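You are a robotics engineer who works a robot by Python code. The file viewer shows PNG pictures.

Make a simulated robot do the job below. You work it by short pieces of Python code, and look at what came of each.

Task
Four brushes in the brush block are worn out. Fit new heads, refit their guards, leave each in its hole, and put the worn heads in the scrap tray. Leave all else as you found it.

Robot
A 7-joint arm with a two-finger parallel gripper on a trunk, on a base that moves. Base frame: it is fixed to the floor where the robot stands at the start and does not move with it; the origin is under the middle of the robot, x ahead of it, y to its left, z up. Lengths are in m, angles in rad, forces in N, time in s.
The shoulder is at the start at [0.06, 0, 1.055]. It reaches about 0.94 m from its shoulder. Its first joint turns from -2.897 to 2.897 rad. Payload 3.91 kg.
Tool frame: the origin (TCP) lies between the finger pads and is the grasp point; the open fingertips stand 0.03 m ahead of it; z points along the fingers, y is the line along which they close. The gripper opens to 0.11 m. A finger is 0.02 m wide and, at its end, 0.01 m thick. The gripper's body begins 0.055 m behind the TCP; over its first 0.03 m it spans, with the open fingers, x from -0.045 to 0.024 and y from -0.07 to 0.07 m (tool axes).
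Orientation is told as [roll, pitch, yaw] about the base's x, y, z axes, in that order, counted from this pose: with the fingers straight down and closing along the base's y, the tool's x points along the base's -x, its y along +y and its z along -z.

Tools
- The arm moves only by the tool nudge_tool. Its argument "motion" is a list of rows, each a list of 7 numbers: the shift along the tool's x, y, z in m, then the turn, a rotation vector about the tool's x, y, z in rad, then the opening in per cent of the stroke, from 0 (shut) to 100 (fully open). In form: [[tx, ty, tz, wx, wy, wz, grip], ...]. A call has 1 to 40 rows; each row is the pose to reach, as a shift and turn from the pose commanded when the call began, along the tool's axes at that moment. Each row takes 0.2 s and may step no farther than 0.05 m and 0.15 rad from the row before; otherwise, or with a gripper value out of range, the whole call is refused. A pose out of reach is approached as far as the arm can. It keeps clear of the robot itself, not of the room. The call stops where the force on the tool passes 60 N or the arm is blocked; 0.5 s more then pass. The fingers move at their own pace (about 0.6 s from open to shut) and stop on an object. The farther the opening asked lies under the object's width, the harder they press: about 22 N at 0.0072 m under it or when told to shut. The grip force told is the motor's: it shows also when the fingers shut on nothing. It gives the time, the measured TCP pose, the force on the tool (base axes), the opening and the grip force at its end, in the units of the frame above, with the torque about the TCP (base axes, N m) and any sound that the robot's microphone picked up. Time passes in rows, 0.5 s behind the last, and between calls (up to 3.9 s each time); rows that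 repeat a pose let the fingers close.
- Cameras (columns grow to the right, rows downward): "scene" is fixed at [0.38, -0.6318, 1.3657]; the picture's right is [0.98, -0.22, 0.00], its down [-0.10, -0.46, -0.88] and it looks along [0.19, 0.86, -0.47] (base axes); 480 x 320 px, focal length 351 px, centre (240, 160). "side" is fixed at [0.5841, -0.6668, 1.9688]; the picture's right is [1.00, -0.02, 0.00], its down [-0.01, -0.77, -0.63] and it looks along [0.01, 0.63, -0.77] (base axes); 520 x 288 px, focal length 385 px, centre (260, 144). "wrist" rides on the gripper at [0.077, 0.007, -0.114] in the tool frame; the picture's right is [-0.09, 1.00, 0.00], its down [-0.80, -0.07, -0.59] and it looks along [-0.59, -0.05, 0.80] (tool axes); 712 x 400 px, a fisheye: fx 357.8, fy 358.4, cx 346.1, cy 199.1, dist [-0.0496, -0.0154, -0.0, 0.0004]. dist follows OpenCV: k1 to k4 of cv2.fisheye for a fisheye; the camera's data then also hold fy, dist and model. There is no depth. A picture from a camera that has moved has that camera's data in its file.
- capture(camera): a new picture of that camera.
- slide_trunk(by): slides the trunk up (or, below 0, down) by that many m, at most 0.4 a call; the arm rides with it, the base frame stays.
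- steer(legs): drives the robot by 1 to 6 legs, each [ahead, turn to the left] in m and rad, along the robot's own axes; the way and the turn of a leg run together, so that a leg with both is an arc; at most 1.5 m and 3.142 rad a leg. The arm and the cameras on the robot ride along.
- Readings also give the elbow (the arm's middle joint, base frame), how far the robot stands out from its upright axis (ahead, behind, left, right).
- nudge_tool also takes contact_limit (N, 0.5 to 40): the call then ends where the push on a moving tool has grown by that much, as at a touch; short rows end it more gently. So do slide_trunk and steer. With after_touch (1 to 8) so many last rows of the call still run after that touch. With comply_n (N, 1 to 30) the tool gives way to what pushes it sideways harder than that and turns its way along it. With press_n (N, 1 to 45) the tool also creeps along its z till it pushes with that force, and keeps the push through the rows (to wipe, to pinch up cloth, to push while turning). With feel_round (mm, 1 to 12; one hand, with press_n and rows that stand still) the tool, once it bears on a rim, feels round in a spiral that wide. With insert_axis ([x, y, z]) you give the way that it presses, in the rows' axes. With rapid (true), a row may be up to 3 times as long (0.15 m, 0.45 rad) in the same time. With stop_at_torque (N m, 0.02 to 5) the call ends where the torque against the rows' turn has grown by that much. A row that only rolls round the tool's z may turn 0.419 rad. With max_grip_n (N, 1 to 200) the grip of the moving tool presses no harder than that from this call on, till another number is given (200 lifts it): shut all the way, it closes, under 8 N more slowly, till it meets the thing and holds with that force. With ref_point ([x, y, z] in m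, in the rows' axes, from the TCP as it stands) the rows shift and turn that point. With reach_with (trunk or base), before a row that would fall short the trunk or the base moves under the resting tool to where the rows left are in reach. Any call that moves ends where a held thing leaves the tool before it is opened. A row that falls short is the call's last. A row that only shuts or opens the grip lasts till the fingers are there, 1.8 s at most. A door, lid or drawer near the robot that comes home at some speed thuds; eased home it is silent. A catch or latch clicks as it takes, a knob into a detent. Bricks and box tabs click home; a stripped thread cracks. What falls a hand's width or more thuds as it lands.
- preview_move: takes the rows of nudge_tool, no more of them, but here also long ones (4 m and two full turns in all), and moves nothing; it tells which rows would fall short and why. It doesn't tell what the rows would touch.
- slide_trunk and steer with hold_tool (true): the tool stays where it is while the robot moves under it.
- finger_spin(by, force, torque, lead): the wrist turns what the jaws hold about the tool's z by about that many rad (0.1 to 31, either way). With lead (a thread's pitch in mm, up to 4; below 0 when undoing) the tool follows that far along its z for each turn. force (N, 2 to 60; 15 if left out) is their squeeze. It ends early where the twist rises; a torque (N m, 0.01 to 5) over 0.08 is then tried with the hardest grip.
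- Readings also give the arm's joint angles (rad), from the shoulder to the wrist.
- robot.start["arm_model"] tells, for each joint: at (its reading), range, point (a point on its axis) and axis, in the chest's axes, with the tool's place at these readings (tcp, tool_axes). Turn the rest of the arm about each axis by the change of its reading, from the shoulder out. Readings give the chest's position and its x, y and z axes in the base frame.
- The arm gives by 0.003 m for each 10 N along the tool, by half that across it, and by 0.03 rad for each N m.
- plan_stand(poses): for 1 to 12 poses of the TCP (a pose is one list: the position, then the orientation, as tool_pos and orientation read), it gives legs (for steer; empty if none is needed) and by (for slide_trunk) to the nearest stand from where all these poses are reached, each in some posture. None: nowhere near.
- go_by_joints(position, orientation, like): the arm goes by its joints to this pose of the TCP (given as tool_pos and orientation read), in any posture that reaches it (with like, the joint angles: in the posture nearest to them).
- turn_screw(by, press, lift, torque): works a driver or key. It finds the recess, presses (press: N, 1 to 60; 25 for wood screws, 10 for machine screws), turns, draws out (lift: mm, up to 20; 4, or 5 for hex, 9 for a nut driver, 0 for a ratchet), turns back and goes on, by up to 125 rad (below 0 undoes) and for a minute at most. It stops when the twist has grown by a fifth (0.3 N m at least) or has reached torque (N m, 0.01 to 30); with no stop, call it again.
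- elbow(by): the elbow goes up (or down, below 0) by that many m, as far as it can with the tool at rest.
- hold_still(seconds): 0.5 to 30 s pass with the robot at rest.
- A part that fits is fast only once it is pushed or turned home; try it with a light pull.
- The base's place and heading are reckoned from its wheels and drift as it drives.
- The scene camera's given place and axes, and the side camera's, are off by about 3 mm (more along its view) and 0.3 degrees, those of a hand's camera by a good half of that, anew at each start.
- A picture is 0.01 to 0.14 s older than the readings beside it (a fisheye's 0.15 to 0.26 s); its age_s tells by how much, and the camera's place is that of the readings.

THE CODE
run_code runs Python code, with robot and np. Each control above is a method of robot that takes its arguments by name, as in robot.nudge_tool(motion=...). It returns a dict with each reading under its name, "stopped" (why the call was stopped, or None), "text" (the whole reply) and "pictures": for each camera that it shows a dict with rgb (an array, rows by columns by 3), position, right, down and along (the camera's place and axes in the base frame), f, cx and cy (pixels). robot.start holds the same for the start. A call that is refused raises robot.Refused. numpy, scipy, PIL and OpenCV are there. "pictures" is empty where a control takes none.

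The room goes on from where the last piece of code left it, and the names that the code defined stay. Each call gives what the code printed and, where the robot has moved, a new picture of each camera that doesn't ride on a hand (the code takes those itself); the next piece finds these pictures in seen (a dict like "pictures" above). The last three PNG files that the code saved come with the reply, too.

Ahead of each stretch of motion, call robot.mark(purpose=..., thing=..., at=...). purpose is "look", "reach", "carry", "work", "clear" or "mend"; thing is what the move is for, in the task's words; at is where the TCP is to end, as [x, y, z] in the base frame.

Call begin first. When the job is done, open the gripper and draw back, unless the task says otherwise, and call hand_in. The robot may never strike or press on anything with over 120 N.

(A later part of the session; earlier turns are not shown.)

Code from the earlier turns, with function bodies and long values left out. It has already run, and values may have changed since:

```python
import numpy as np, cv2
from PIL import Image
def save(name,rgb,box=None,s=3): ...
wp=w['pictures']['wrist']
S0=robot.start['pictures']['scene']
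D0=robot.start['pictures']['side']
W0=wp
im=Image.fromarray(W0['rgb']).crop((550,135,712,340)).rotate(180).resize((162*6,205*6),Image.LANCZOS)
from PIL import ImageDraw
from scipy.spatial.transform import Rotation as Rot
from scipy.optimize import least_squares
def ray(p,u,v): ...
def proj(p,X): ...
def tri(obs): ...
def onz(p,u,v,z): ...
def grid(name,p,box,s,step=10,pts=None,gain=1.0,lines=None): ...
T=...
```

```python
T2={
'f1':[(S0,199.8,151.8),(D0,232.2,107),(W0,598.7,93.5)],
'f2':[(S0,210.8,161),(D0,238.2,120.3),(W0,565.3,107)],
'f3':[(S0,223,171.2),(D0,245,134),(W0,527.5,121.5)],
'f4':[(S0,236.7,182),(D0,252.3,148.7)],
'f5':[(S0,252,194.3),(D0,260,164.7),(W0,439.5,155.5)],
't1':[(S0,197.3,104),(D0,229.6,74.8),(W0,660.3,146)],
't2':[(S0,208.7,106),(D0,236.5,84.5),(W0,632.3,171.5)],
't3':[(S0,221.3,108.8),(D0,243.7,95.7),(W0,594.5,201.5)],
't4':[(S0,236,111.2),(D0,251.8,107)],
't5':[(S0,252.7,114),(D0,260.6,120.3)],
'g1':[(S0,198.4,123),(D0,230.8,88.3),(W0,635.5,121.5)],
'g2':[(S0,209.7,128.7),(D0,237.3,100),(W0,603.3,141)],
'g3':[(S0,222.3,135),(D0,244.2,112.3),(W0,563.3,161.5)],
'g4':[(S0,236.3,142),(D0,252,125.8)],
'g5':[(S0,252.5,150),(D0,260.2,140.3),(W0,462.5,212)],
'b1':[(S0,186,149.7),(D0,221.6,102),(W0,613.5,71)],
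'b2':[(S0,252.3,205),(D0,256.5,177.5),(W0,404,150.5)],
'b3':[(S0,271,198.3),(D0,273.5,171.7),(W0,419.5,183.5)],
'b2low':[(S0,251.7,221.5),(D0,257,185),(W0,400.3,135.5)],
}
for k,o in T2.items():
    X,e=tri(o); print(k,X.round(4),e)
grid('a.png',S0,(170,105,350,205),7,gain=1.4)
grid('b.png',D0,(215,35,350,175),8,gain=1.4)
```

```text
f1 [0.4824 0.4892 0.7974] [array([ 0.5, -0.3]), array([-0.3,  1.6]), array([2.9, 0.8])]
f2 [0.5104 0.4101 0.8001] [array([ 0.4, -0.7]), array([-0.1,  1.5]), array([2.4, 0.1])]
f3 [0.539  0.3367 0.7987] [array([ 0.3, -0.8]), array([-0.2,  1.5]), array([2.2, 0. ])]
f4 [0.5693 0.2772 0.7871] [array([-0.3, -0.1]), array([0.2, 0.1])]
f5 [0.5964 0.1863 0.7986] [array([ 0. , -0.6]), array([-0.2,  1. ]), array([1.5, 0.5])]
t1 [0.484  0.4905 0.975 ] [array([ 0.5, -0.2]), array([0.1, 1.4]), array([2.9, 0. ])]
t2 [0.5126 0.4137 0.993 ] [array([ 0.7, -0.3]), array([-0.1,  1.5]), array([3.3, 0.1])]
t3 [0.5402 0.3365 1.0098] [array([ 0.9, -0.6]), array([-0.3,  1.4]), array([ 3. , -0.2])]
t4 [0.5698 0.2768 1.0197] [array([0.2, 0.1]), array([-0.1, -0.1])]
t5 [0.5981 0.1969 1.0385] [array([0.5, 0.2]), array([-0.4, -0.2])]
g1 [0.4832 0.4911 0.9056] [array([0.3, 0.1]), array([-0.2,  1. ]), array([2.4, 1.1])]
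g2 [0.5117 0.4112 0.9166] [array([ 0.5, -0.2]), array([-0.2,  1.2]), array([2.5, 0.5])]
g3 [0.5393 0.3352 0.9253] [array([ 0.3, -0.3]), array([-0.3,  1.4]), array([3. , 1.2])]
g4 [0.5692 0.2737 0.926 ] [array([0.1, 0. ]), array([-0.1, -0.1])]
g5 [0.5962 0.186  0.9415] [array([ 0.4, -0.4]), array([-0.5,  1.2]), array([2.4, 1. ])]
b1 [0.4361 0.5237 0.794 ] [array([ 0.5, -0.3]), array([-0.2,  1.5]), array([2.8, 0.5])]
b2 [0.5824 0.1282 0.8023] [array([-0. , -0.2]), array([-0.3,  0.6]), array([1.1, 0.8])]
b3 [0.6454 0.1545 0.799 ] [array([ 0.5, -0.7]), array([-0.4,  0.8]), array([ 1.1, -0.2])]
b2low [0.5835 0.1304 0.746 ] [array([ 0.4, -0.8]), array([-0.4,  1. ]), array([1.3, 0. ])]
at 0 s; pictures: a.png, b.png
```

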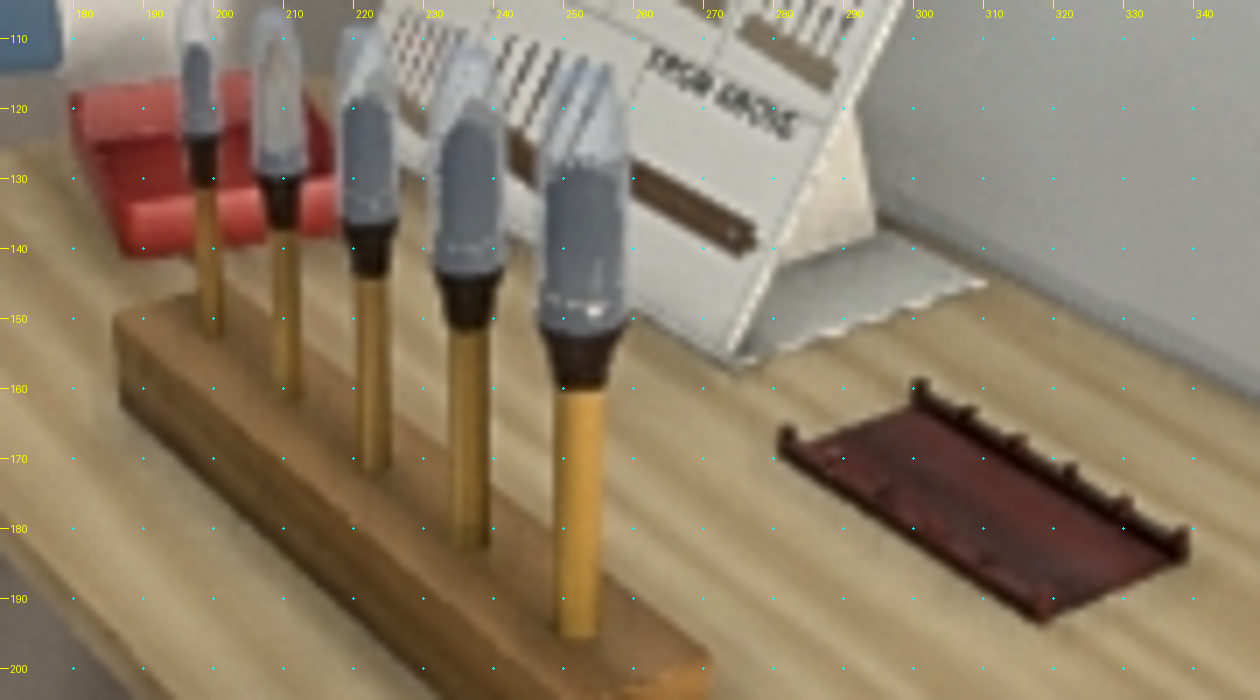

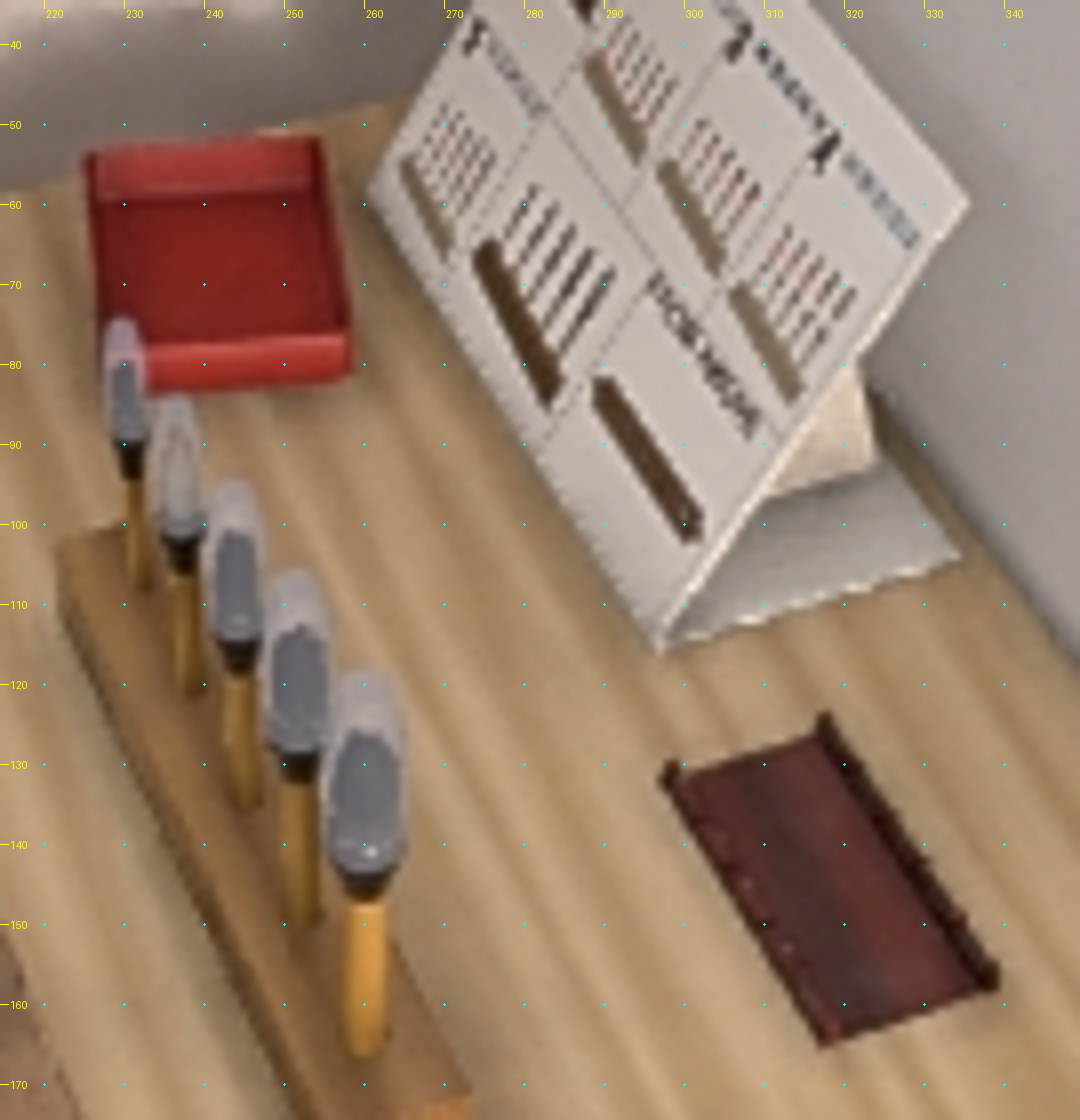

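```python
T3={'r_nl':[(S0,187.7,133.8),(D0,227.5,78.5),(W0,648,82)],
'r_fl':[(S0,179.5,118),(D0,225,53.5),(W0,692.5,90)],
'r_fr':[(S0,209,114.5),(D0,254.3,51.7),(W0,685,141.5)],
'r_nr':[(D0,258.3,76.3),(W0,641,146)],
'cardtop_r':[(S0,309.3,83.3),(D0,335.7,59.7),(W0,599.5,331.5)],
'cardtop_l':[(S0,244.7,61.5),(D0,291.5,6)],
'cardbot_r':[(S0,274.5,157.5),(D0,297,116),(W0,556.5,204)],
}
for k,o in T3.items():
    X,e=tri(o); print(k,X.round(4),e)
def topdown(name,p,z,x0,x1,y0,y1,res=0.001,gain=1.2):
    xs=np.arange(x1,x0,-res); ys=np.arange(y1,y0,-res)
    X,Y=np.meshgrid(xs,ys,indexing='ij'); P=np.stack([X,Y,np.full_like(X,z)],-1)
    uv=proj(p,P).astype(np.float32)
    im=cv2.remap(p['rgb'],uv[...,0],uv[...,1],cv2.INTER_CUBIC)
    im=Image.fromarray(np.clip(im*gain,0,255).astype(np.uint8)); d=ImageDraw.Draw(im)
    for x in np.arange(np.ceil(x0*10)/10,x1,0.1):
        r=(x1-x)/res; d.line([0,r,im.width,r],fill=(0,255,255)); d.text((2,r),'x%.1f'%x,fill=(255,255,0))
    for y in np.arange(np.ceil(y0*10)/10,y1,0.1):
        c=(y1-y)/res; d.line([c,0,c,im.height],fill=(0,255,255)); d.text((c+2,2),'y%.1f'%y,fill=(255,255,0))
    im.save(name)
topdown('a.png',D0,0.745,0.1,1.2,-0.35,1.0)
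def Rt(yaw,tilt=None):
    return Rot.from_euler('z',yaw).as_matrix()@np.diag([-1.,1,-1])
for yaw in (-1.21,1.1,1.93):
    poses=[[0.483,0.491,1.04,0,0,yaw],[0.596,0.186,1.13,0,0,yaw],[0.707,-0.166,0.8,0,0,yaw],[0.707,-0.166,0.9,0,0,yaw],[0.49,0.72,0.8,0,0,yaw]]
    print(yaw,robot.plan_stand(poses=poses)['text'])
    print(yaw,robot.plan_stand(poses=poses[:4])['text'])
```

```text
r_nl [0.453  0.6699 0.7863] [array([0.1, 1. ]), array([-0.7,  3.6]), array([7.1, 5.3])]
r_fl [0.4352 0.8874 0.7744] [array([0.3, 0.3]), array([0.1, 0.9]), array([1.7, 0.4])]
r_fr [0.577  0.8995 0.7759] [array([1.4, 0.1]), array([-0.6,  0.7]), array([ 1.4, -0.4])]
r_nr [0.5984 0.6909 0.7821] [array([0.3, 3.1]), array([4.9, 2.1])]
cardtop_r [0.8995 0.541  1.006 ] [array([ 0.5, -0.3]), array([-0.1,  0.8]), array([ 1.2, -0.1])]
cardtop_l [0.7521 0.9451 1.001 ] [array([0.4, 0.1]), array([-0.4, -0.2])]
cardbot_r [0.7623 0.4869 0.7432] [array([ 0.3, -0.2]), array([-0.2,  1. ]), array([1.5, 0.5])]
-1.21 legs: [[0.0, 0.785], [0.3182, 0.0], [0.0, -0.785]]
by: 0.0
-1.21 legs: [[0.0, 0.464], [0.1677, 0.0], [0.0, -0.464]]
by: 0.0
1.1 legs: [[0.0, 0.785], [0.3182, 0.0], [0.0, -0.785]]
by: 0.0
1.1 legs: [[0.0, 0.464], [0.1677, 0.0], [0.0, -0.464]]
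by: 0.0
1.93 legs: [[0.0, 0.785], [0.3182, 0.0], [0.0, -0.785]]
by: 0.0
1.93 legs: [[0.0, 0.464], [0.1677, 0.0], [0.0, -0.464]]
by: 0.0
at 0 s; pictures: scene, side, a.png
```

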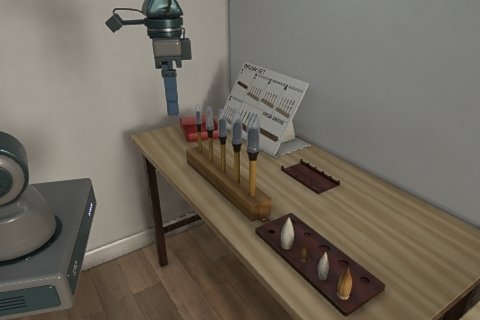

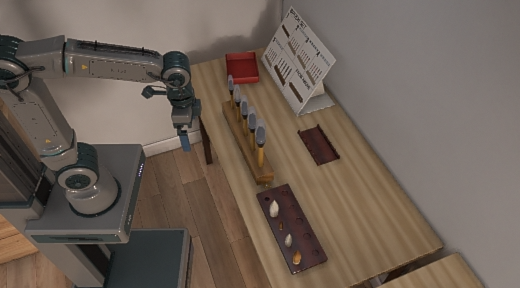

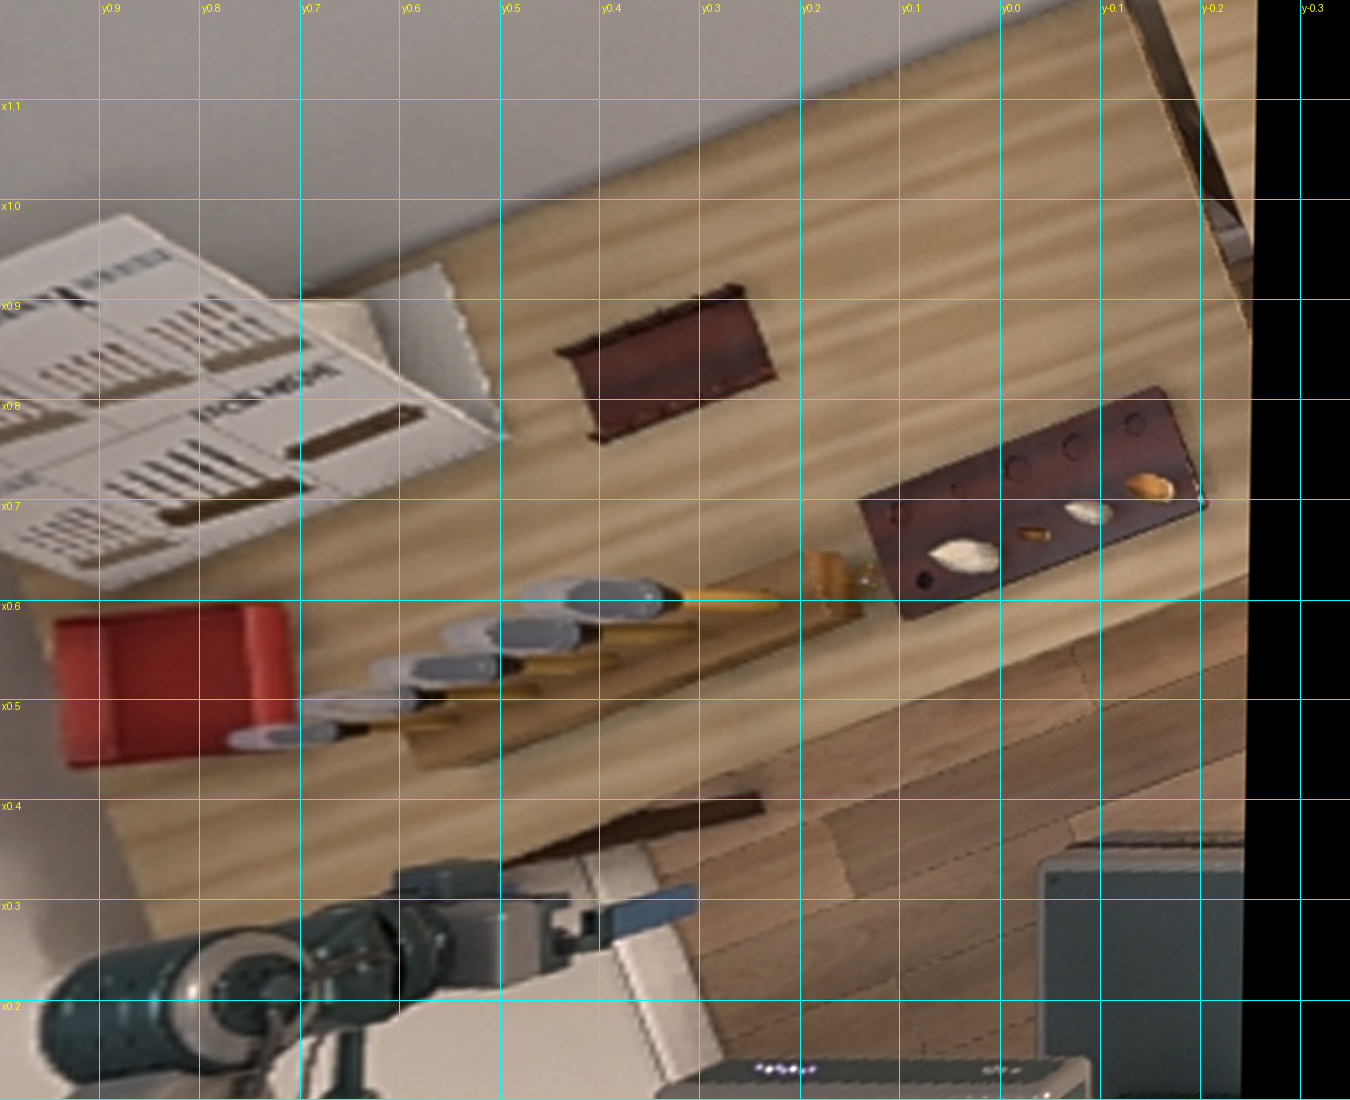

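```python
grid('a.png',S0,(0,120,130,320),5,gain=1.4)
grid('b.png',D0,(0,20,230,288),4,gain=1.4)
grid('c.png',S0,(90,0,210,125),8,gain=1.4)
AM=robot.start['arm_model']
q0=np.array(AM['at']); PT=np.array(AM['point']); AX=np.array(AM['axis']); AX/=np.linalg.norm(AX,axis=1)[:,None]; RG=np.array(AM['range'])
def fk(q,full=False):
    R=np.eye(3); t=np.zeros(3); pts=[]
    for i in range(7):
        pts.append(R@PT[i]+t)
        Ri=Rot.from_rotvec(AX[i]*(q[i]-q0[i])).as_matrix()
        t=t+R@(PT[i]-Ri@PT[i]); R=R@Ri
    p=R@np.array(AM['tcp'])+t; Rr=R@np.array(AM['tool_axes']).T
    return (p,Rr,np.array(pts)) if full else (p,Rr)
def ik(p,R,stand,qi=None):
    x,y,h,zc=stand; Rb=Rot.from_euler('z',h).as_matrix()
    pl=Rb.T@(np.array(p)-[x,y,zc]); Rl=Rb.T@R
    qi=q0 if qi is None else np.array(qi)
    def f(q):
        a,b=fk(q); return np.r_[(a-pl)*10,Rot.from_matrix(b@Rl.T).as_rotvec(),0.003*(q-qi),0.01*q[2]]
    r=least_squares(f,np.clip(qi,RG[:,0]+1e-3,RG[:,1]-1e-3),bounds=(RG[:,0],RG[:,1]))
    return r.x,np.linalg.norm(fk(r.x)[0]-pl)
for stand in [(0.13,0.17,0.36,1.055),(0.15,0.19,0.6,1.055),(0.15,0.17,0.85,1.055),(0.17,0.2,0.36,1.055)]:
    print(stand)
    for nm,p in [('b1',(0.483,0.491,1.06)),('b5',(0.596,0.186,1.15)),('b5l',(0.596,0.186,0.98)),('D',(0.707,-0.166,0.8)),('Dh',(0.707,-0.166,0.95)),('scr',(0.51,0.75,0.80)),('scrh',(0.51,0.75,0.95))]:
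        q,e=ik(p,Rt(-0.8),stand); print('  ',nm,q.round(2),round(e,4))
```

```text
(0.13, 0.17, 0.36, 1.055)
   b1 [-0.45  0.18 -0.02  1.96  0.01  1.    1.59] 0.0
   b5 [ 0.31  0.08 -0.06  1.82  0.    1.25  0.78] 0.0
   b5l [ 0.31  0.28 -0.07  2.1   0.03  0.77  0.76] 0.0
   D [ 0.93  1.05 -0.06  1.27  0.07  0.83  0.16] 0.0
   Dh [ 0.93  0.82 -0.06  1.23  0.05  1.08  0.17] 0.0
   scr [-0.72  1.08 -0.07  1.18  0.08  0.88  1.8 ] 0.0
   scrh [-0.71  0.87 -0.05  1.15  0.04  1.12  1.82] 0.0
(0.15, 0.19, 0.6, 1.055)
   b1 [-0.19  0.11 -0.03  2.06  0.    0.98  1.55] 0.0
   b5 [ 0.61  0.05 -0.09  1.86  0.    1.24  0.7 ] 0.0
   b5l [ 0.61  0.25 -0.09  2.14  0.03  0.76  0.67] 0.0
   D [ 1.22  1.07 -0.06  1.22  0.08  0.86  0.1 ] 0.0
   Dh [ 1.22  0.85 -0.07  1.19  0.06  1.11  0.11] 0.0
   scr [-0.49  1.   -0.09  1.37  0.11  0.77  1.77] 0.0
   scrh [-0.48  0.77 -0.07  1.34  0.05  1.03  1.8 ] 0.0
(0.15, 0.17, 0.85, 1.055)
   b1 [ 0.04  0.14 -0.06  2.02  0.01  0.99  1.55] 0.0
   b5 [ 0.82  0.07 -0.1   1.83  0.01  1.24  0.72] 0.0
   b5l [ 0.83  0.27 -0.11  2.11  0.04  0.77  0.69] 0.0
   D [ 1.44  1.07 -0.07  1.21  0.09  0.87  0.11] 0.0
   Dh [ 1.44  0.86 -0.08  1.17  0.07  1.11  0.13] 0.0
   scr [-0.24  1.03 -0.1   1.31  0.11  0.81  1.76] 0.0
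   scrh [-0.23  0.8  -0.08  1.28  0.06  1.06  1.79] 0.0
(0.17, 0.2, 0.36, 1.055)
   b1 [-0.46  0.07 -0.01  2.11  0.    0.97  1.61] 0.0
   b5 [ 0.39 -0.02 -0.07  1.93 -0.    1.23  0.71] 0.0
   b5l [ 0.39  0.19 -0.07  2.22  0.02  0.73  0.68] 0.0
   D [ 1.    1.01 -0.06  1.34  0.07  0.79  0.08] 0.0
   Dh [ 1.    0.79 -0.06  1.31  0.05  1.05  0.09] 0.0
   scr [-0.77  0.98 -0.08  1.42  0.1   0.75  1.81] 0.0
   scrh [-0.75  0.74 -0.06  1.39  0.05  1.01  1.85] 0.0
at 0 s; pictures: a.png, b.png, c.png
```

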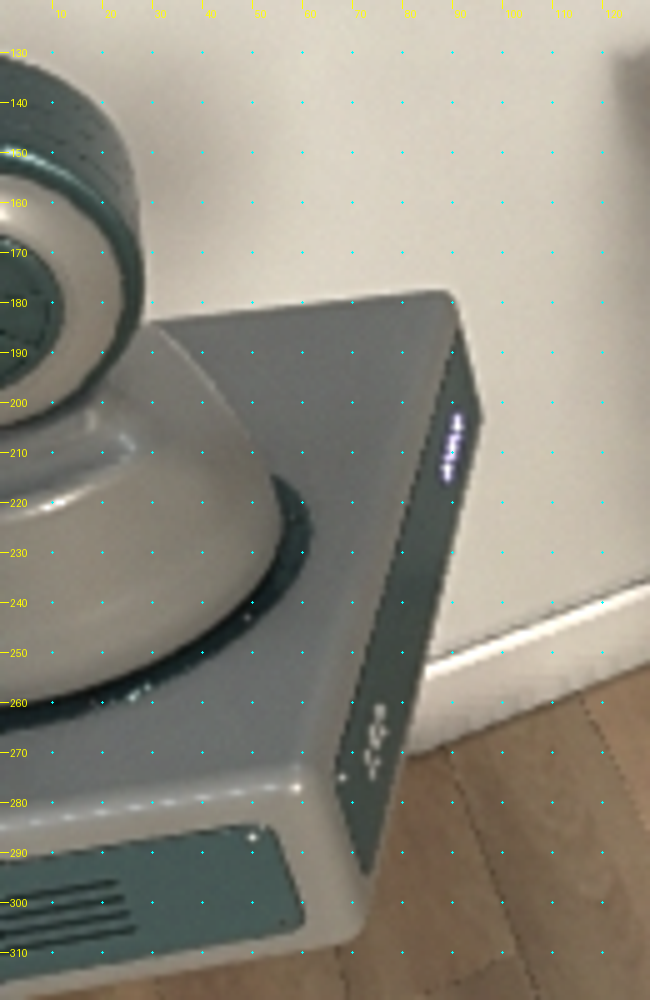

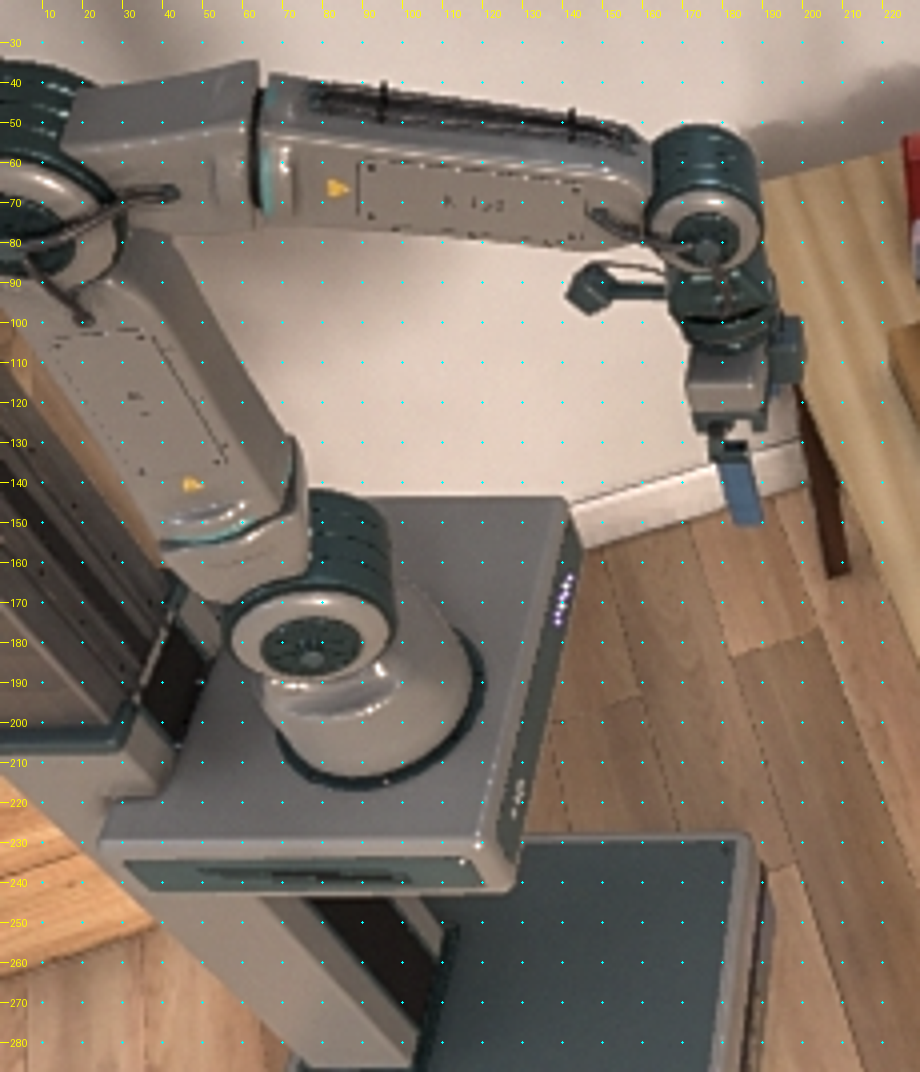

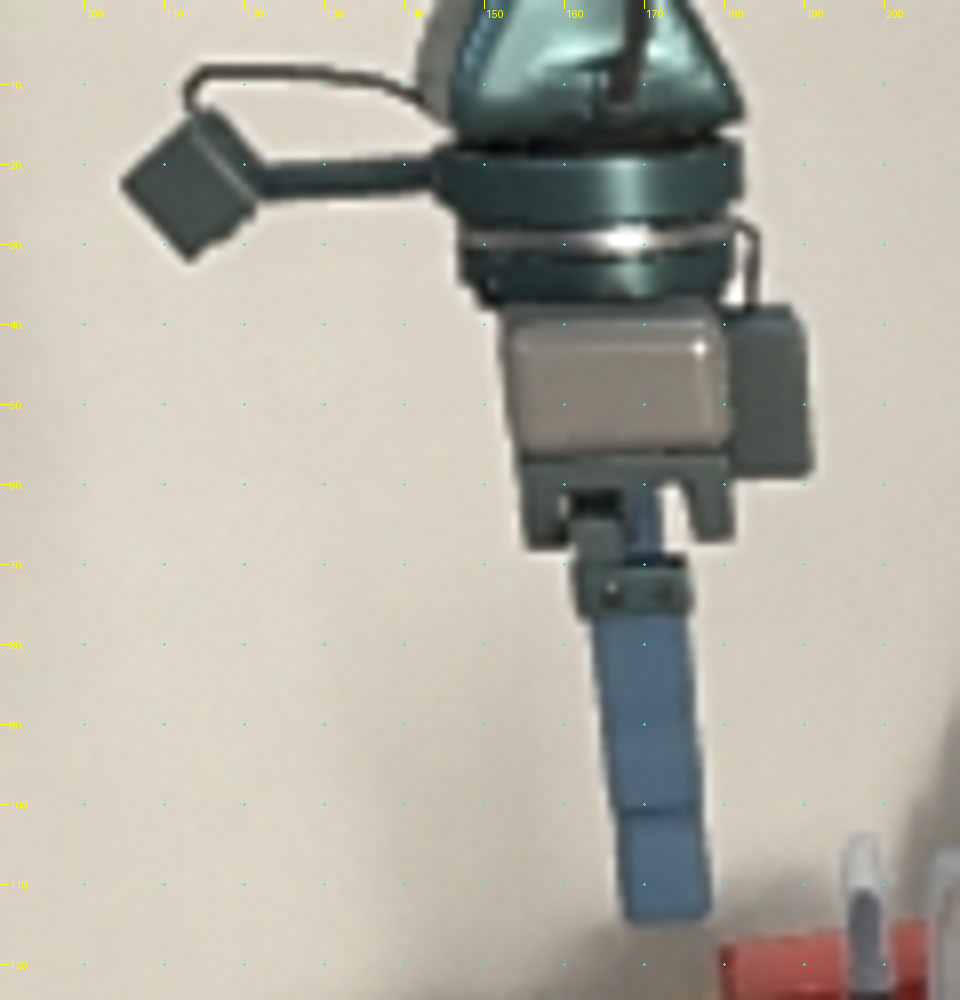

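```python
print('platform',tri([(S0,89,178),(D0,140.5,143.5)])[0].round(3),tri([(S0,63,274),(D0,121,230)])[0].round(3),tri([(S0,71,306),(D0,127.5,241)])[0].round(3))
print('base corner',[onz(D0,187,228,z).round(3) for z in (0.2,0.25,0.3,0.35)])
print('leg foot',onz(D0,209,163,0).round(3), onz(S0,163,265,0).round(3))
print('cam body',[ (lambda o,d:(o+d*(0.06-o[1])/d[1]))(*ray(S0,u,v)).round(3) for u,v in [(113,32),(104.5,22),(115,13),(190,58),(181,66)]])
stand=(0.155,0.17,0.83,1.055)
for nm,p in [('b1',(0.483,0.491,1.06)),('b5',(0.596,0.186,1.15)),('b5l',(0.596,0.186,0.98)),('D',(0.707,-0.166,0.8)),('Dh',(0.707,-0.166,0.95)),('scr',(0.51,0.75,0.80)),('scrh',(0.51,0.75,0.95)),('P',(0.745,0.19,0.8))]:
    q,e=ik(p,Rt(1.36),stand); print('  ',nm,q.round(2),round(e,4))
```

```text
platform [0.16  0.234 0.88 ] [ 0.165 -0.113  0.883] [ 0.159 -0.106  0.792]
base corner [array([0.23 , 0.241, 0.2  ]), array([0.24 , 0.216, 0.25 ]), array([0.25, 0.19, 0.3 ]), array([0.26 , 0.164, 0.35 ])]
leg foot [0.283 0.795 0.   ] [0.278 0.788 0.   ]
cam body [array([0.301, 0.06 , 1.27 ]), array([0.29 , 0.06 , 1.287]), array([0.309, 0.06 , 1.301]), array([0.434, 0.06 , 1.218]), array([0.416, 0.06 , 1.204])]
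   b1 [ 0.04  0.13 -0.03  2.03  0.    0.99 -0.6 ] 0.0
   b5 [ 0.81  0.05 -0.09  1.85  0.01  1.24 -1.44] 0.0
   b5l [ 0.86  0.26 -0.05  2.13  0.02  0.76 -1.45] 0.0
   D [ 1.49  1.06  0.03  1.23 -0.03  0.85 -1.98] 0.0
   Dh [ 1.47  0.84 -0.    1.2   0.    1.1  -2.  ] 0.0
   scr [-0.2   1.02  0.01  1.32 -0.02  0.8  -0.31] 0.0
   scrh [-0.21  0.8   0.01  1.29 -0.01  1.06 -0.32] 0.0
   P [ 0.9   0.88  0.04  1.65 -0.06  0.62 -1.36] 0.0
at 0 s; pictures: none, as the robot has not moved
```

```python
robot.mark(purpose='reach',thing='brush block',at=[0.377,0.496,1.161])
r=robot.steer(legs=[[0.0,0.83],[0.23,0.0]])
print(r['text'])
VIEWS=[]
def cap(tag=''):
    p=robot.capture(camera='wrist')['pictures']['wrist']; p['tag']=tag; VIEWS.append(p); return p
W1=cap('after drive')
save('w.png',W1['rgb'],s=2)
```

```text
clock: 4.2
tool_pos: [0.3693, 0.5133, 1.1592]
orientation: [-0.001, 0.001, 0.863]
wrist_force: [0.0, -0.3, 0.1]
ft_torque: [0.02, 0.0, -0.02]
gripper_width: 0.1098
grasp_force: 0.0
joint angles: [-0.307, -0.12, -0.129, 2.002, -0.016, 1.26, 0.185]
elbow: [0.1967, 0.2143, 1.435]
trunk travel left (down, up): [-0.5, 0.11]
robot x, y, heading: [0.1551, 0.1813, 0.869]
stands out: [0.438, 0.258, 0.267, 0.258]
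chest position: [0.1559, 0.1791, 1.0546]
chest axes: [[0.6497, 0.7602, -0.0004], [-0.7602, 0.6497, -0.0001], [0.0002, 0.0004, 1.0]]
at 4 s; pictures: scene, side, w.png
```

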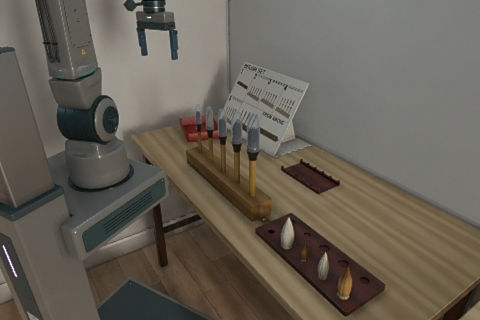

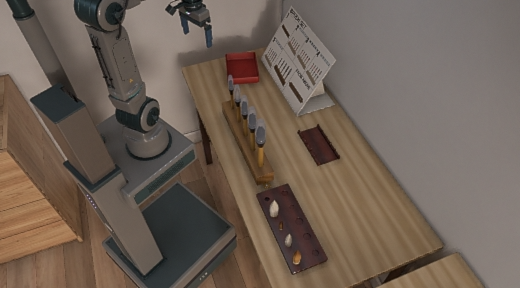

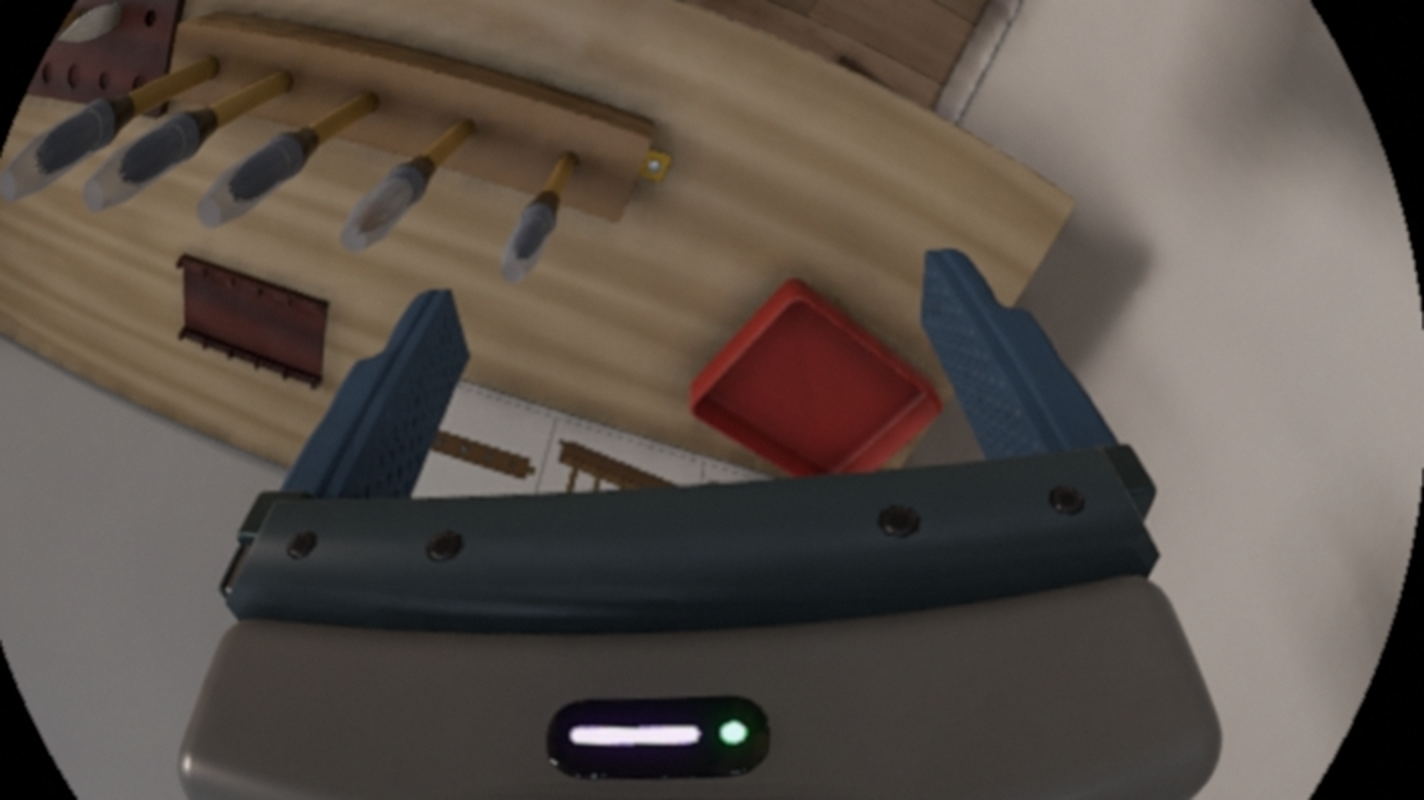

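```python
pts=[tri(o)[0] for k,o in {**T,**T2}.items()]
grid('a.png',W1,(0,0,190,130),7,gain=1.5,pts=pts)
grid('b.png',W1,(160,30,350,150),7,gain=1.5,pts=pts)
grid('c.png',W1,(335,90,545,250),6,gain=1.5)
```

```text
at 4 s; pictures: a.png, b.png, c.png
```

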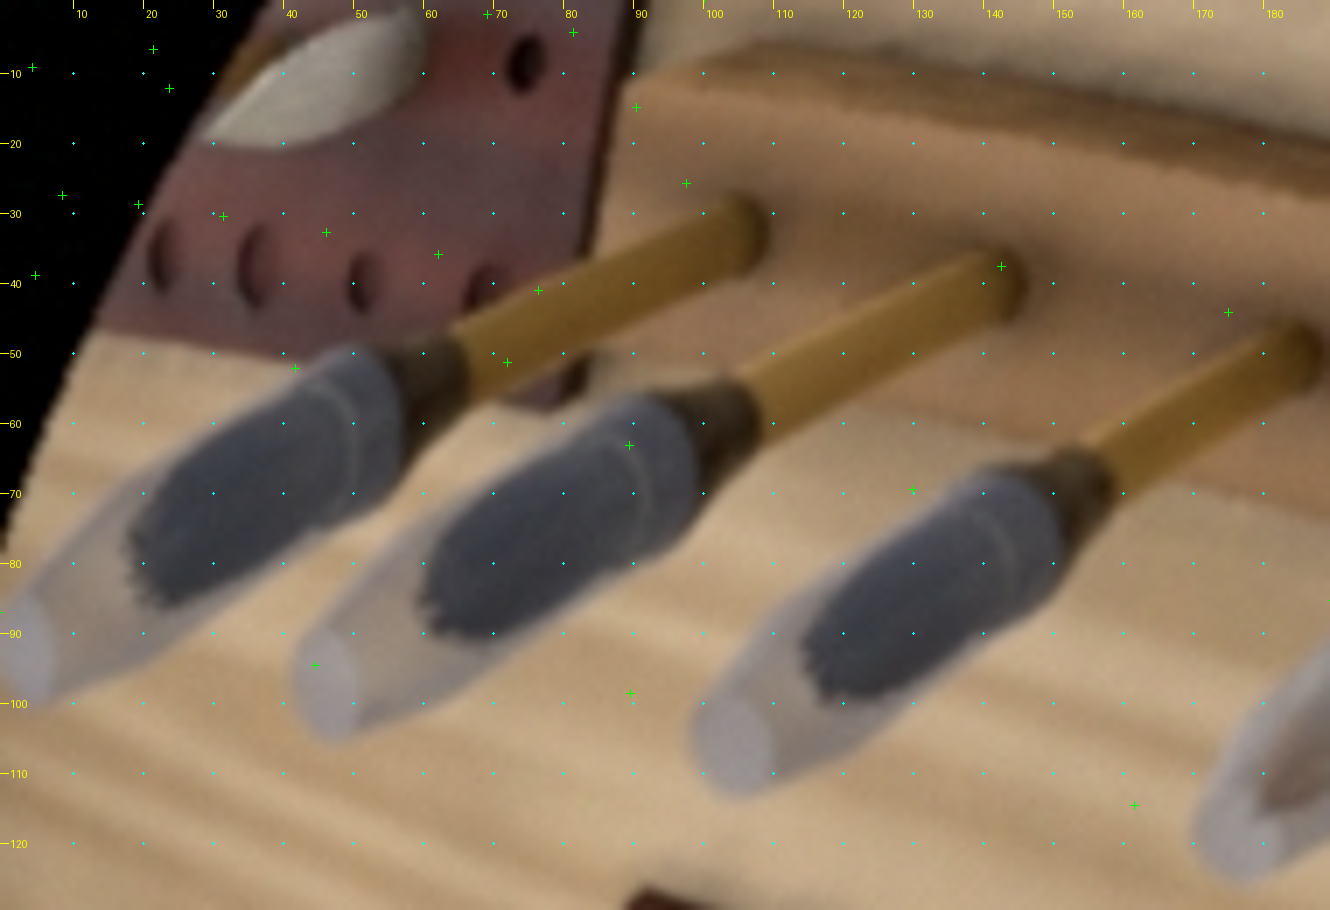

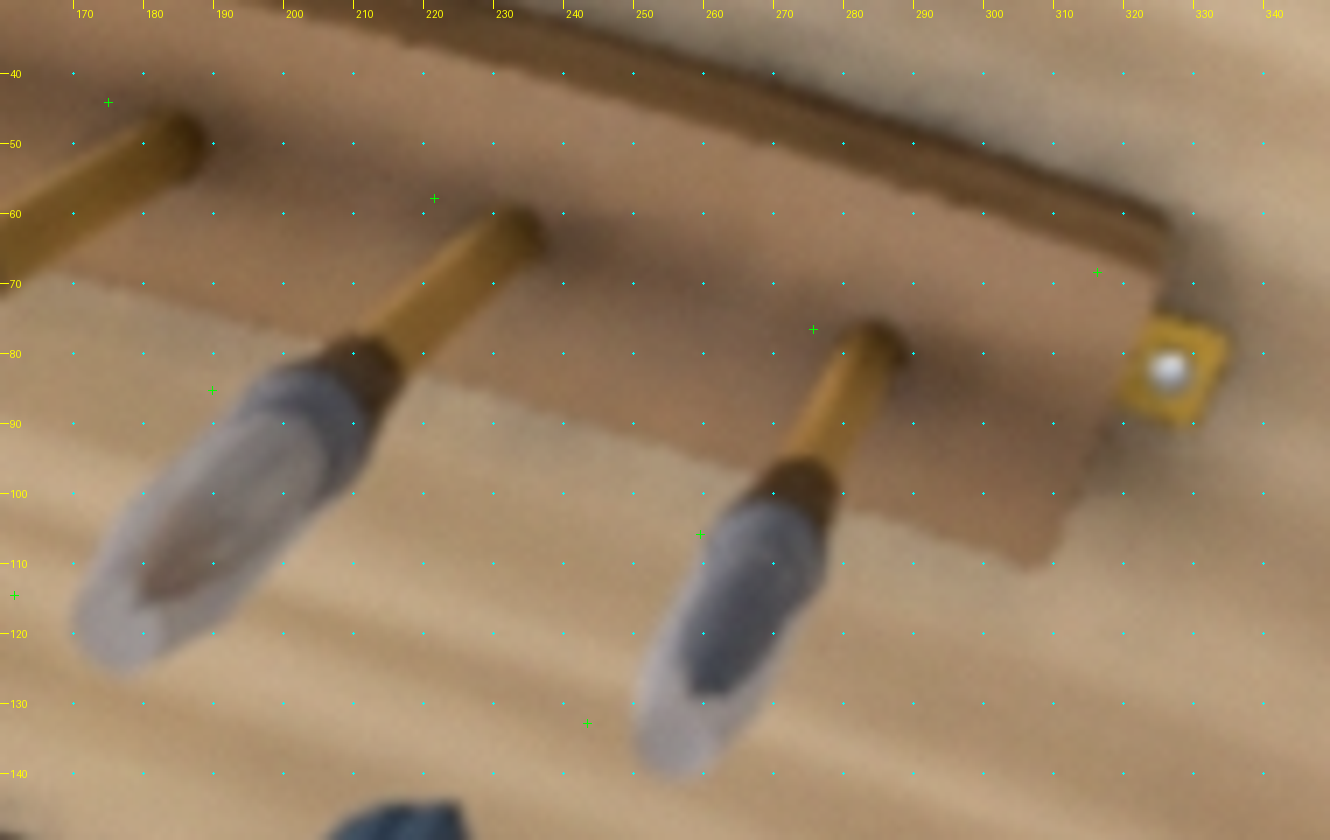

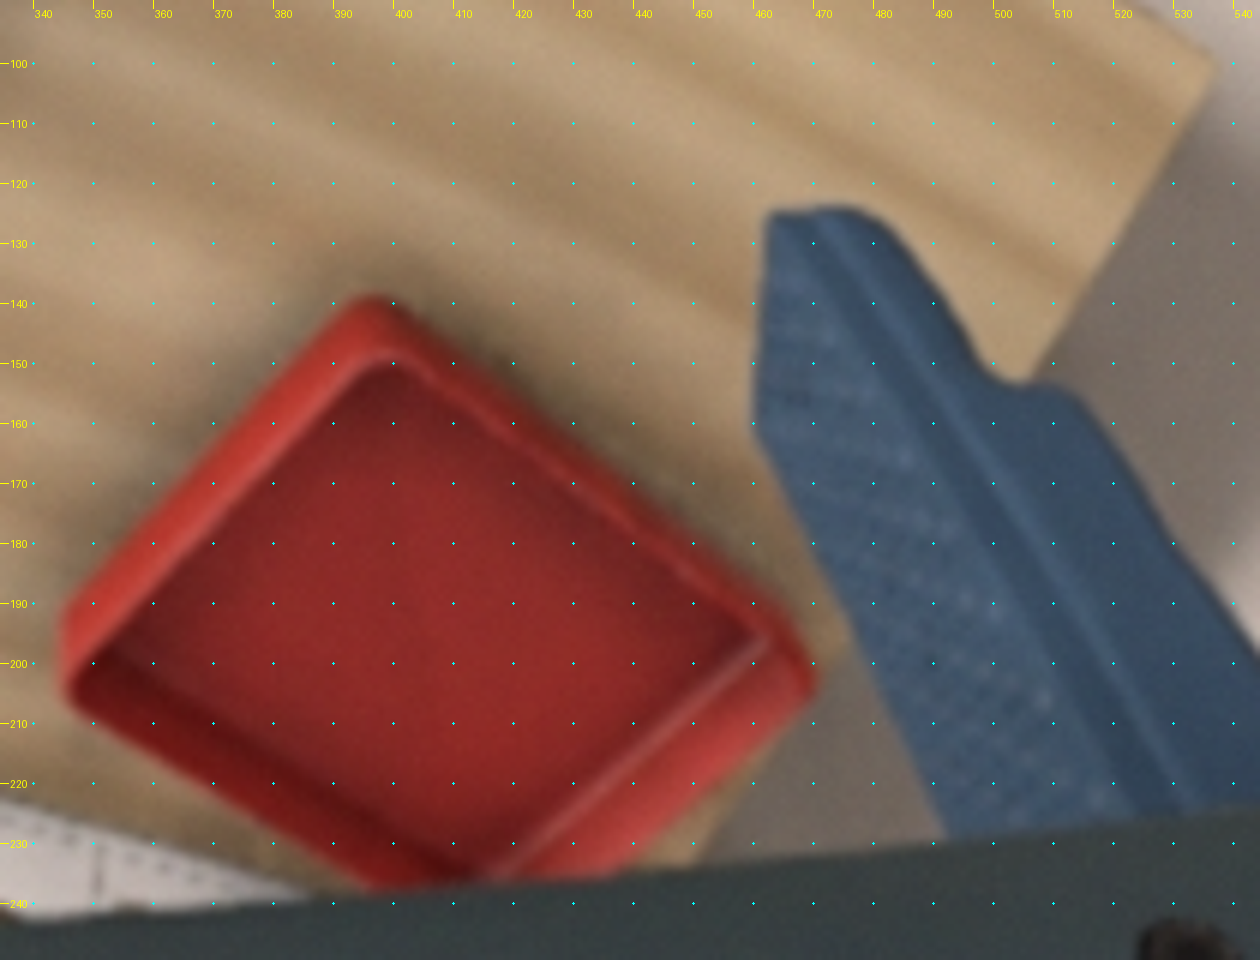

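```python
CAM={'S':S0,'D':D0,'W0':W0,'W1':W1}
nm={id(S0):'S',id(D0):'D',id(W0):'W0'}
OBS={k:[(nm[id(p)],u,v) for p,u,v in o] for k,o in {**T,**T2,**T3}.items() if k not in('r_nl','r_nr')}
for k,uv in {'hole':(74.5,8.7),'tipA':(28,19),'s2':(51.5,40),'s3':(36.5,37.7),'s4':(23.3,36),'f5':(104.5,33),'f4':(141.5,40.3),'f3':(184,51),'f2':(232.5,64),'f1':(284,80),
 't5':(3.5,93),'t4':(46.3,97.3),'t3':(104.3,106.5),'t2':(177.3,119.7),'t1':(255.7,135.3),'b2':(88.5,12),'b1':(325,69),'r_fl':(471,203)}.items():
    OBS[k].append(('W1',)+uv)
def adj(p,Rw,tw,dr=np.zeros(3),dt=np.zeros(3)):
    q=dict(p); Rm=Rw@Rot.from_rotvec(dr).as_matrix()
    for a in('right','down','along'): q[a]=Rm@p[a]
    q['position']=Rw@(p['position']+dt)+tw; return q
def BA(OBS,CAM,X0=None):
    keys=list(OBS); cn=list(CAM)
    def cams(x):
        Rw=Rot.from_euler('z',x[0]).as_matrix(); tw=np.array([x[1],x[2],0]); out={}
        for i,c in enumerate(cn):
            d=x[3+6*i:9+6*i]
            out[c]=adj(CAM[c],Rw,tw,d[:3],d[3:]) if c in('S','D','W0') else adj(CAM[c],np.eye(3),np.zeros(3),d[:3],d[3:])
        return out
    n=3+6*len(cn)
    def f(x):
        C=cams(x); X=x[n:].reshape(-1,3); r=[]
        for j,k in enumerate(keys):
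            for c,u,v in OBS[k]: r+=list((proj(C[c],X[j])-[u,v])/0.5)
        for i,c in enumerate(cn):
            d=x[3+6*i:9+6*i]; sr,st=(0.005,0.004) if c in 'SD' else ((0.003,0.002) if c=='W0' else (0.001,0.0005))
            r+=list(d[:3]/sr)+list(d[3:]/st)
        return np.array(r)
    x0=np.r_[np.zeros(n),np.concatenate([tri([(CAM[c],u,v) for c,u,v in OBS[k]])[0] for k in keys])]
    s=least_squares(f,x0,loss='soft_l1',x_scale=0.01)
    C=cams(s.x); X=dict(zip(keys,s.x[n:].reshape(-1,3)))
    return C,X,s.x[:n]
C,X,par=BA(OBS,CAM)
print(par[:3].round(4)); print(par[3:].reshape(-1,6).round(4))
for k in X: print(k,X[k].round(4),[ (c,)+tuple((proj(C[c],X[k])-[u,v]).round(1).tolist()) for c,u,v in OBS[k]])
```

```text
[0.0231 0.0061 0.0072]
[[-0.0017 -0.0014 -0.0011  0.0016 -0.0029 -0.0023]
 [-0.0051 -0.0045  0.0031 -0.0008 -0.0005 -0.0032]
 [-0.0014 -0.0011 -0.0007 -0.0002  0.0008 -0.0017]
 [-0.0001  0.0003 -0.      0.      0.      0.0002]]
hole [0.6262 0.0807 0.7535] [('S', 0.1, -0.2), ('D', -0.1, 0.3), ('W0', 0.1, 0.1), ('W1', 0.1, -0.1)]
tipA [0.6496 0.0241 0.8436] [('S', 0.0, -0.6), ('D', -0.0, 0.5), ('W0', -0.1, -0.5), ('W1', -0.0, 0.4)]
tipB [ 0.674  -0.0322  0.807 ] [('S', 0.1, -0.1), ('D', 0.1, -0.1), ('W0', -0.1, -0.1)]
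tipC [ 0.6969 -0.0895  0.8269] [('S', 0.0, -0.1), ('D', 0.0, 0.1), ('W0', 0.0, -0.0)]
tipD [ 0.7209 -0.1459  0.8331] [('S', -0.2, 0.1), ('D', 0.0, 0.1), ('W0', 0.0, 0.2)]
s1 [0.6913 0.1074 0.753 ] [('D', -0.0, 0.0), ('W0', 0.0, 0.0)]
s2 [0.7152 0.0502 0.7535] [('S', 0.0, -0.1), ('D', 0.1, -0.1), ('W0', -0.1, -0.2), ('W1', -0.0, 0.1)]
s3 [ 0.7383 -0.0068  0.754 ] [('S', 0.0, 0.1), ('D', -0.1, 0.0), ('W0', 0.1, -0.1), ('W1', -0.4, 0.1)]
s4 [ 0.7617 -0.0631  0.7538] [('S', -0.2, 0.1), ('D', -0.0, 0.1), ('W0', 0.0, 0.0), ('W1', -0.1, 0.2)]
s5 [ 0.7854 -0.1211  0.7539] [('S', -0.1, 0.2), ('D', -0.2, -0.1), ('W0', 0.1, 0.3)]
c1 [0.5873 0.102  0.7504] [('S', -0.3, 0.1), ('D', 0.2, 0.0), ('W0', 0.0, 0.1)]
c2 [0.7035 0.1504 0.7529] [('S', 0.1, -0.0), ('D', -0.0, -0.0), ('W0', -0.0, -0.0)]
c3 [ 0.8264 -0.1378  0.7497] [('S', -0.1, -0.0), ('D', 0.1, 0.1)]
c4 [ 0.7073 -0.1897  0.7533] [('S', 0.2, 0.2), ('D', -0.3, -0.5)]
screw [0.6244 0.1487 0.7423] [('S', 0.4, -0.1), ('D', 0.0, -0.4), ('W0', -0.1, -0.2)]
f1 [0.4792 0.5017 0.7935] [('S', 0.1, -0.1), ('D', -0.1, 0.5), ('W0', 0.0, 0.8), ('W1', 0.2, -0.3)]
f2 [0.51   0.4282 0.7925] [('S', 0.2, -0.1), ('D', 0.3, 0.2), ('W0', 0.1, 0.1), ('W1', 0.1, -0.3)]
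f3 [0.5403 0.3543 0.7929] [('S', 0.1, -0.6), ('D', 0.3, 0.2), ('W0', -0.1, 0.4), ('W1', 0.4, -0.5)]
f4 [0.571  0.28   0.7924] [('S', 0.0, -0.3), ('D', 0.2, 0.2), ('W1', 0.1, -0.1)]
f5 [0.6014 0.2056 0.7921] [('S', -0.2, -0.2), ('D', 0.1, -0.1), ('W0', -0.3, 0.6), ('W1', 0.6, -0.3)]
t1 [0.4795 0.5016 0.9721] [('S', -0.2, -0.1), ('D', 0.2, 0.3), ('W0', 0.0, -0.2), ('W1', -0.1, 0.1)]
t2 [0.5104 0.4295 0.9875] [('S', 0.0, 0.1), ('D', 0.1, 0.3), ('W0', 0.2, -0.7), ('W1', -0.2, 0.3)]
t3 [0.5408 0.3549 1.0039] [('S', 0.5, -0.2), ('D', 0.2, -0.0), ('W0', 0.1, -0.7), ('W1', -0.2, 0.1)]
t4 [0.5699 0.2816 1.0207] [('S', 0.0, 0.0), ('D', -0.3, 0.2), ('W1', -0.0, 0.1)]
t5 [0.6007 0.2085 1.037 ] [('S', 0.3, 0.3), ('D', -0.3, -0.5), ('W1', -0.0, -0.0)]
g1 [0.4788 0.5061 0.9001] [('S', -0.4, 0.5), ('D', -0.1, -0.2), ('W0', -0.0, 0.2)]
g2 [0.5098 0.4278 0.9111] [('S', -0.1, 0.1), ('D', 0.0, -0.1), ('W0', -0.0, 0.0)]
g3 [0.5393 0.353  0.9188] [('S', -0.3, 0.3), ('D', -0.1, 0.3), ('W0', 0.1, 0.2)]
g4 [0.5703 0.2796 0.9275] [('S', 0.1, 0.0), ('D', -0.1, -0.0)]
g5 [0.6005 0.2055 0.935 ] [('S', -0.1, 0.2), ('D', -0.1, 0.1), ('W0', 0.1, 0.1)]
b1 [0.4304 0.5341 0.7904] [('S', -0.4, -0.0), ('D', -0.4, 0.4), ('W0', 0.0, -0.4), ('W1', -0.3, 0.8)]
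b2 [0.5892 0.1482 0.794 ] [('S', -0.1, 0.5), ('D', 0.1, -0.6), ('W0', 0.1, 0.7), ('W1', 0.1, -0.5)]
b3 [0.6517 0.1756 0.7919] [('S', 0.3, -0.2), ('D', 0.1, -0.4), ('W0', -0.2, -0.3)]
b2low [0.5899 0.1496 0.7378] [('S', 0.2, -0.1), ('D', -0.1, -0.0), ('W0', -0.0, -0.1)]
r_fl [0.4223 0.8898 0.7743] [('S', -0.2, 0.2), ('D', 0.1, -0.1), ('W0', 0.1, 0.2), ('W1', 0.0, -0.1)]
r_fr [0.5631 0.9053 0.7764] [('S', 0.9, -0.1), ('D', -0.4, -0.3), ('W0', -0.1, -0.1)]
cardtop_r [0.8937 0.5651 1.0025] [('S', -0.3, -0.4), ('D', 0.2, -0.2), ('W0', -0.3, -0.2)]
cardtop_l [0.7345 0.9441 1.0019] [('S', 0.1, 0.0), ('D', -0.1, -0.0)]
cardbot_r [0.7599 0.5102 0.7367] [('S', -0.2, 0.1), ('D', 0.1, -0.1), ('W0', -0.0, 0.1)]
at 4 s; pictures: none, as the robot has not moved
```

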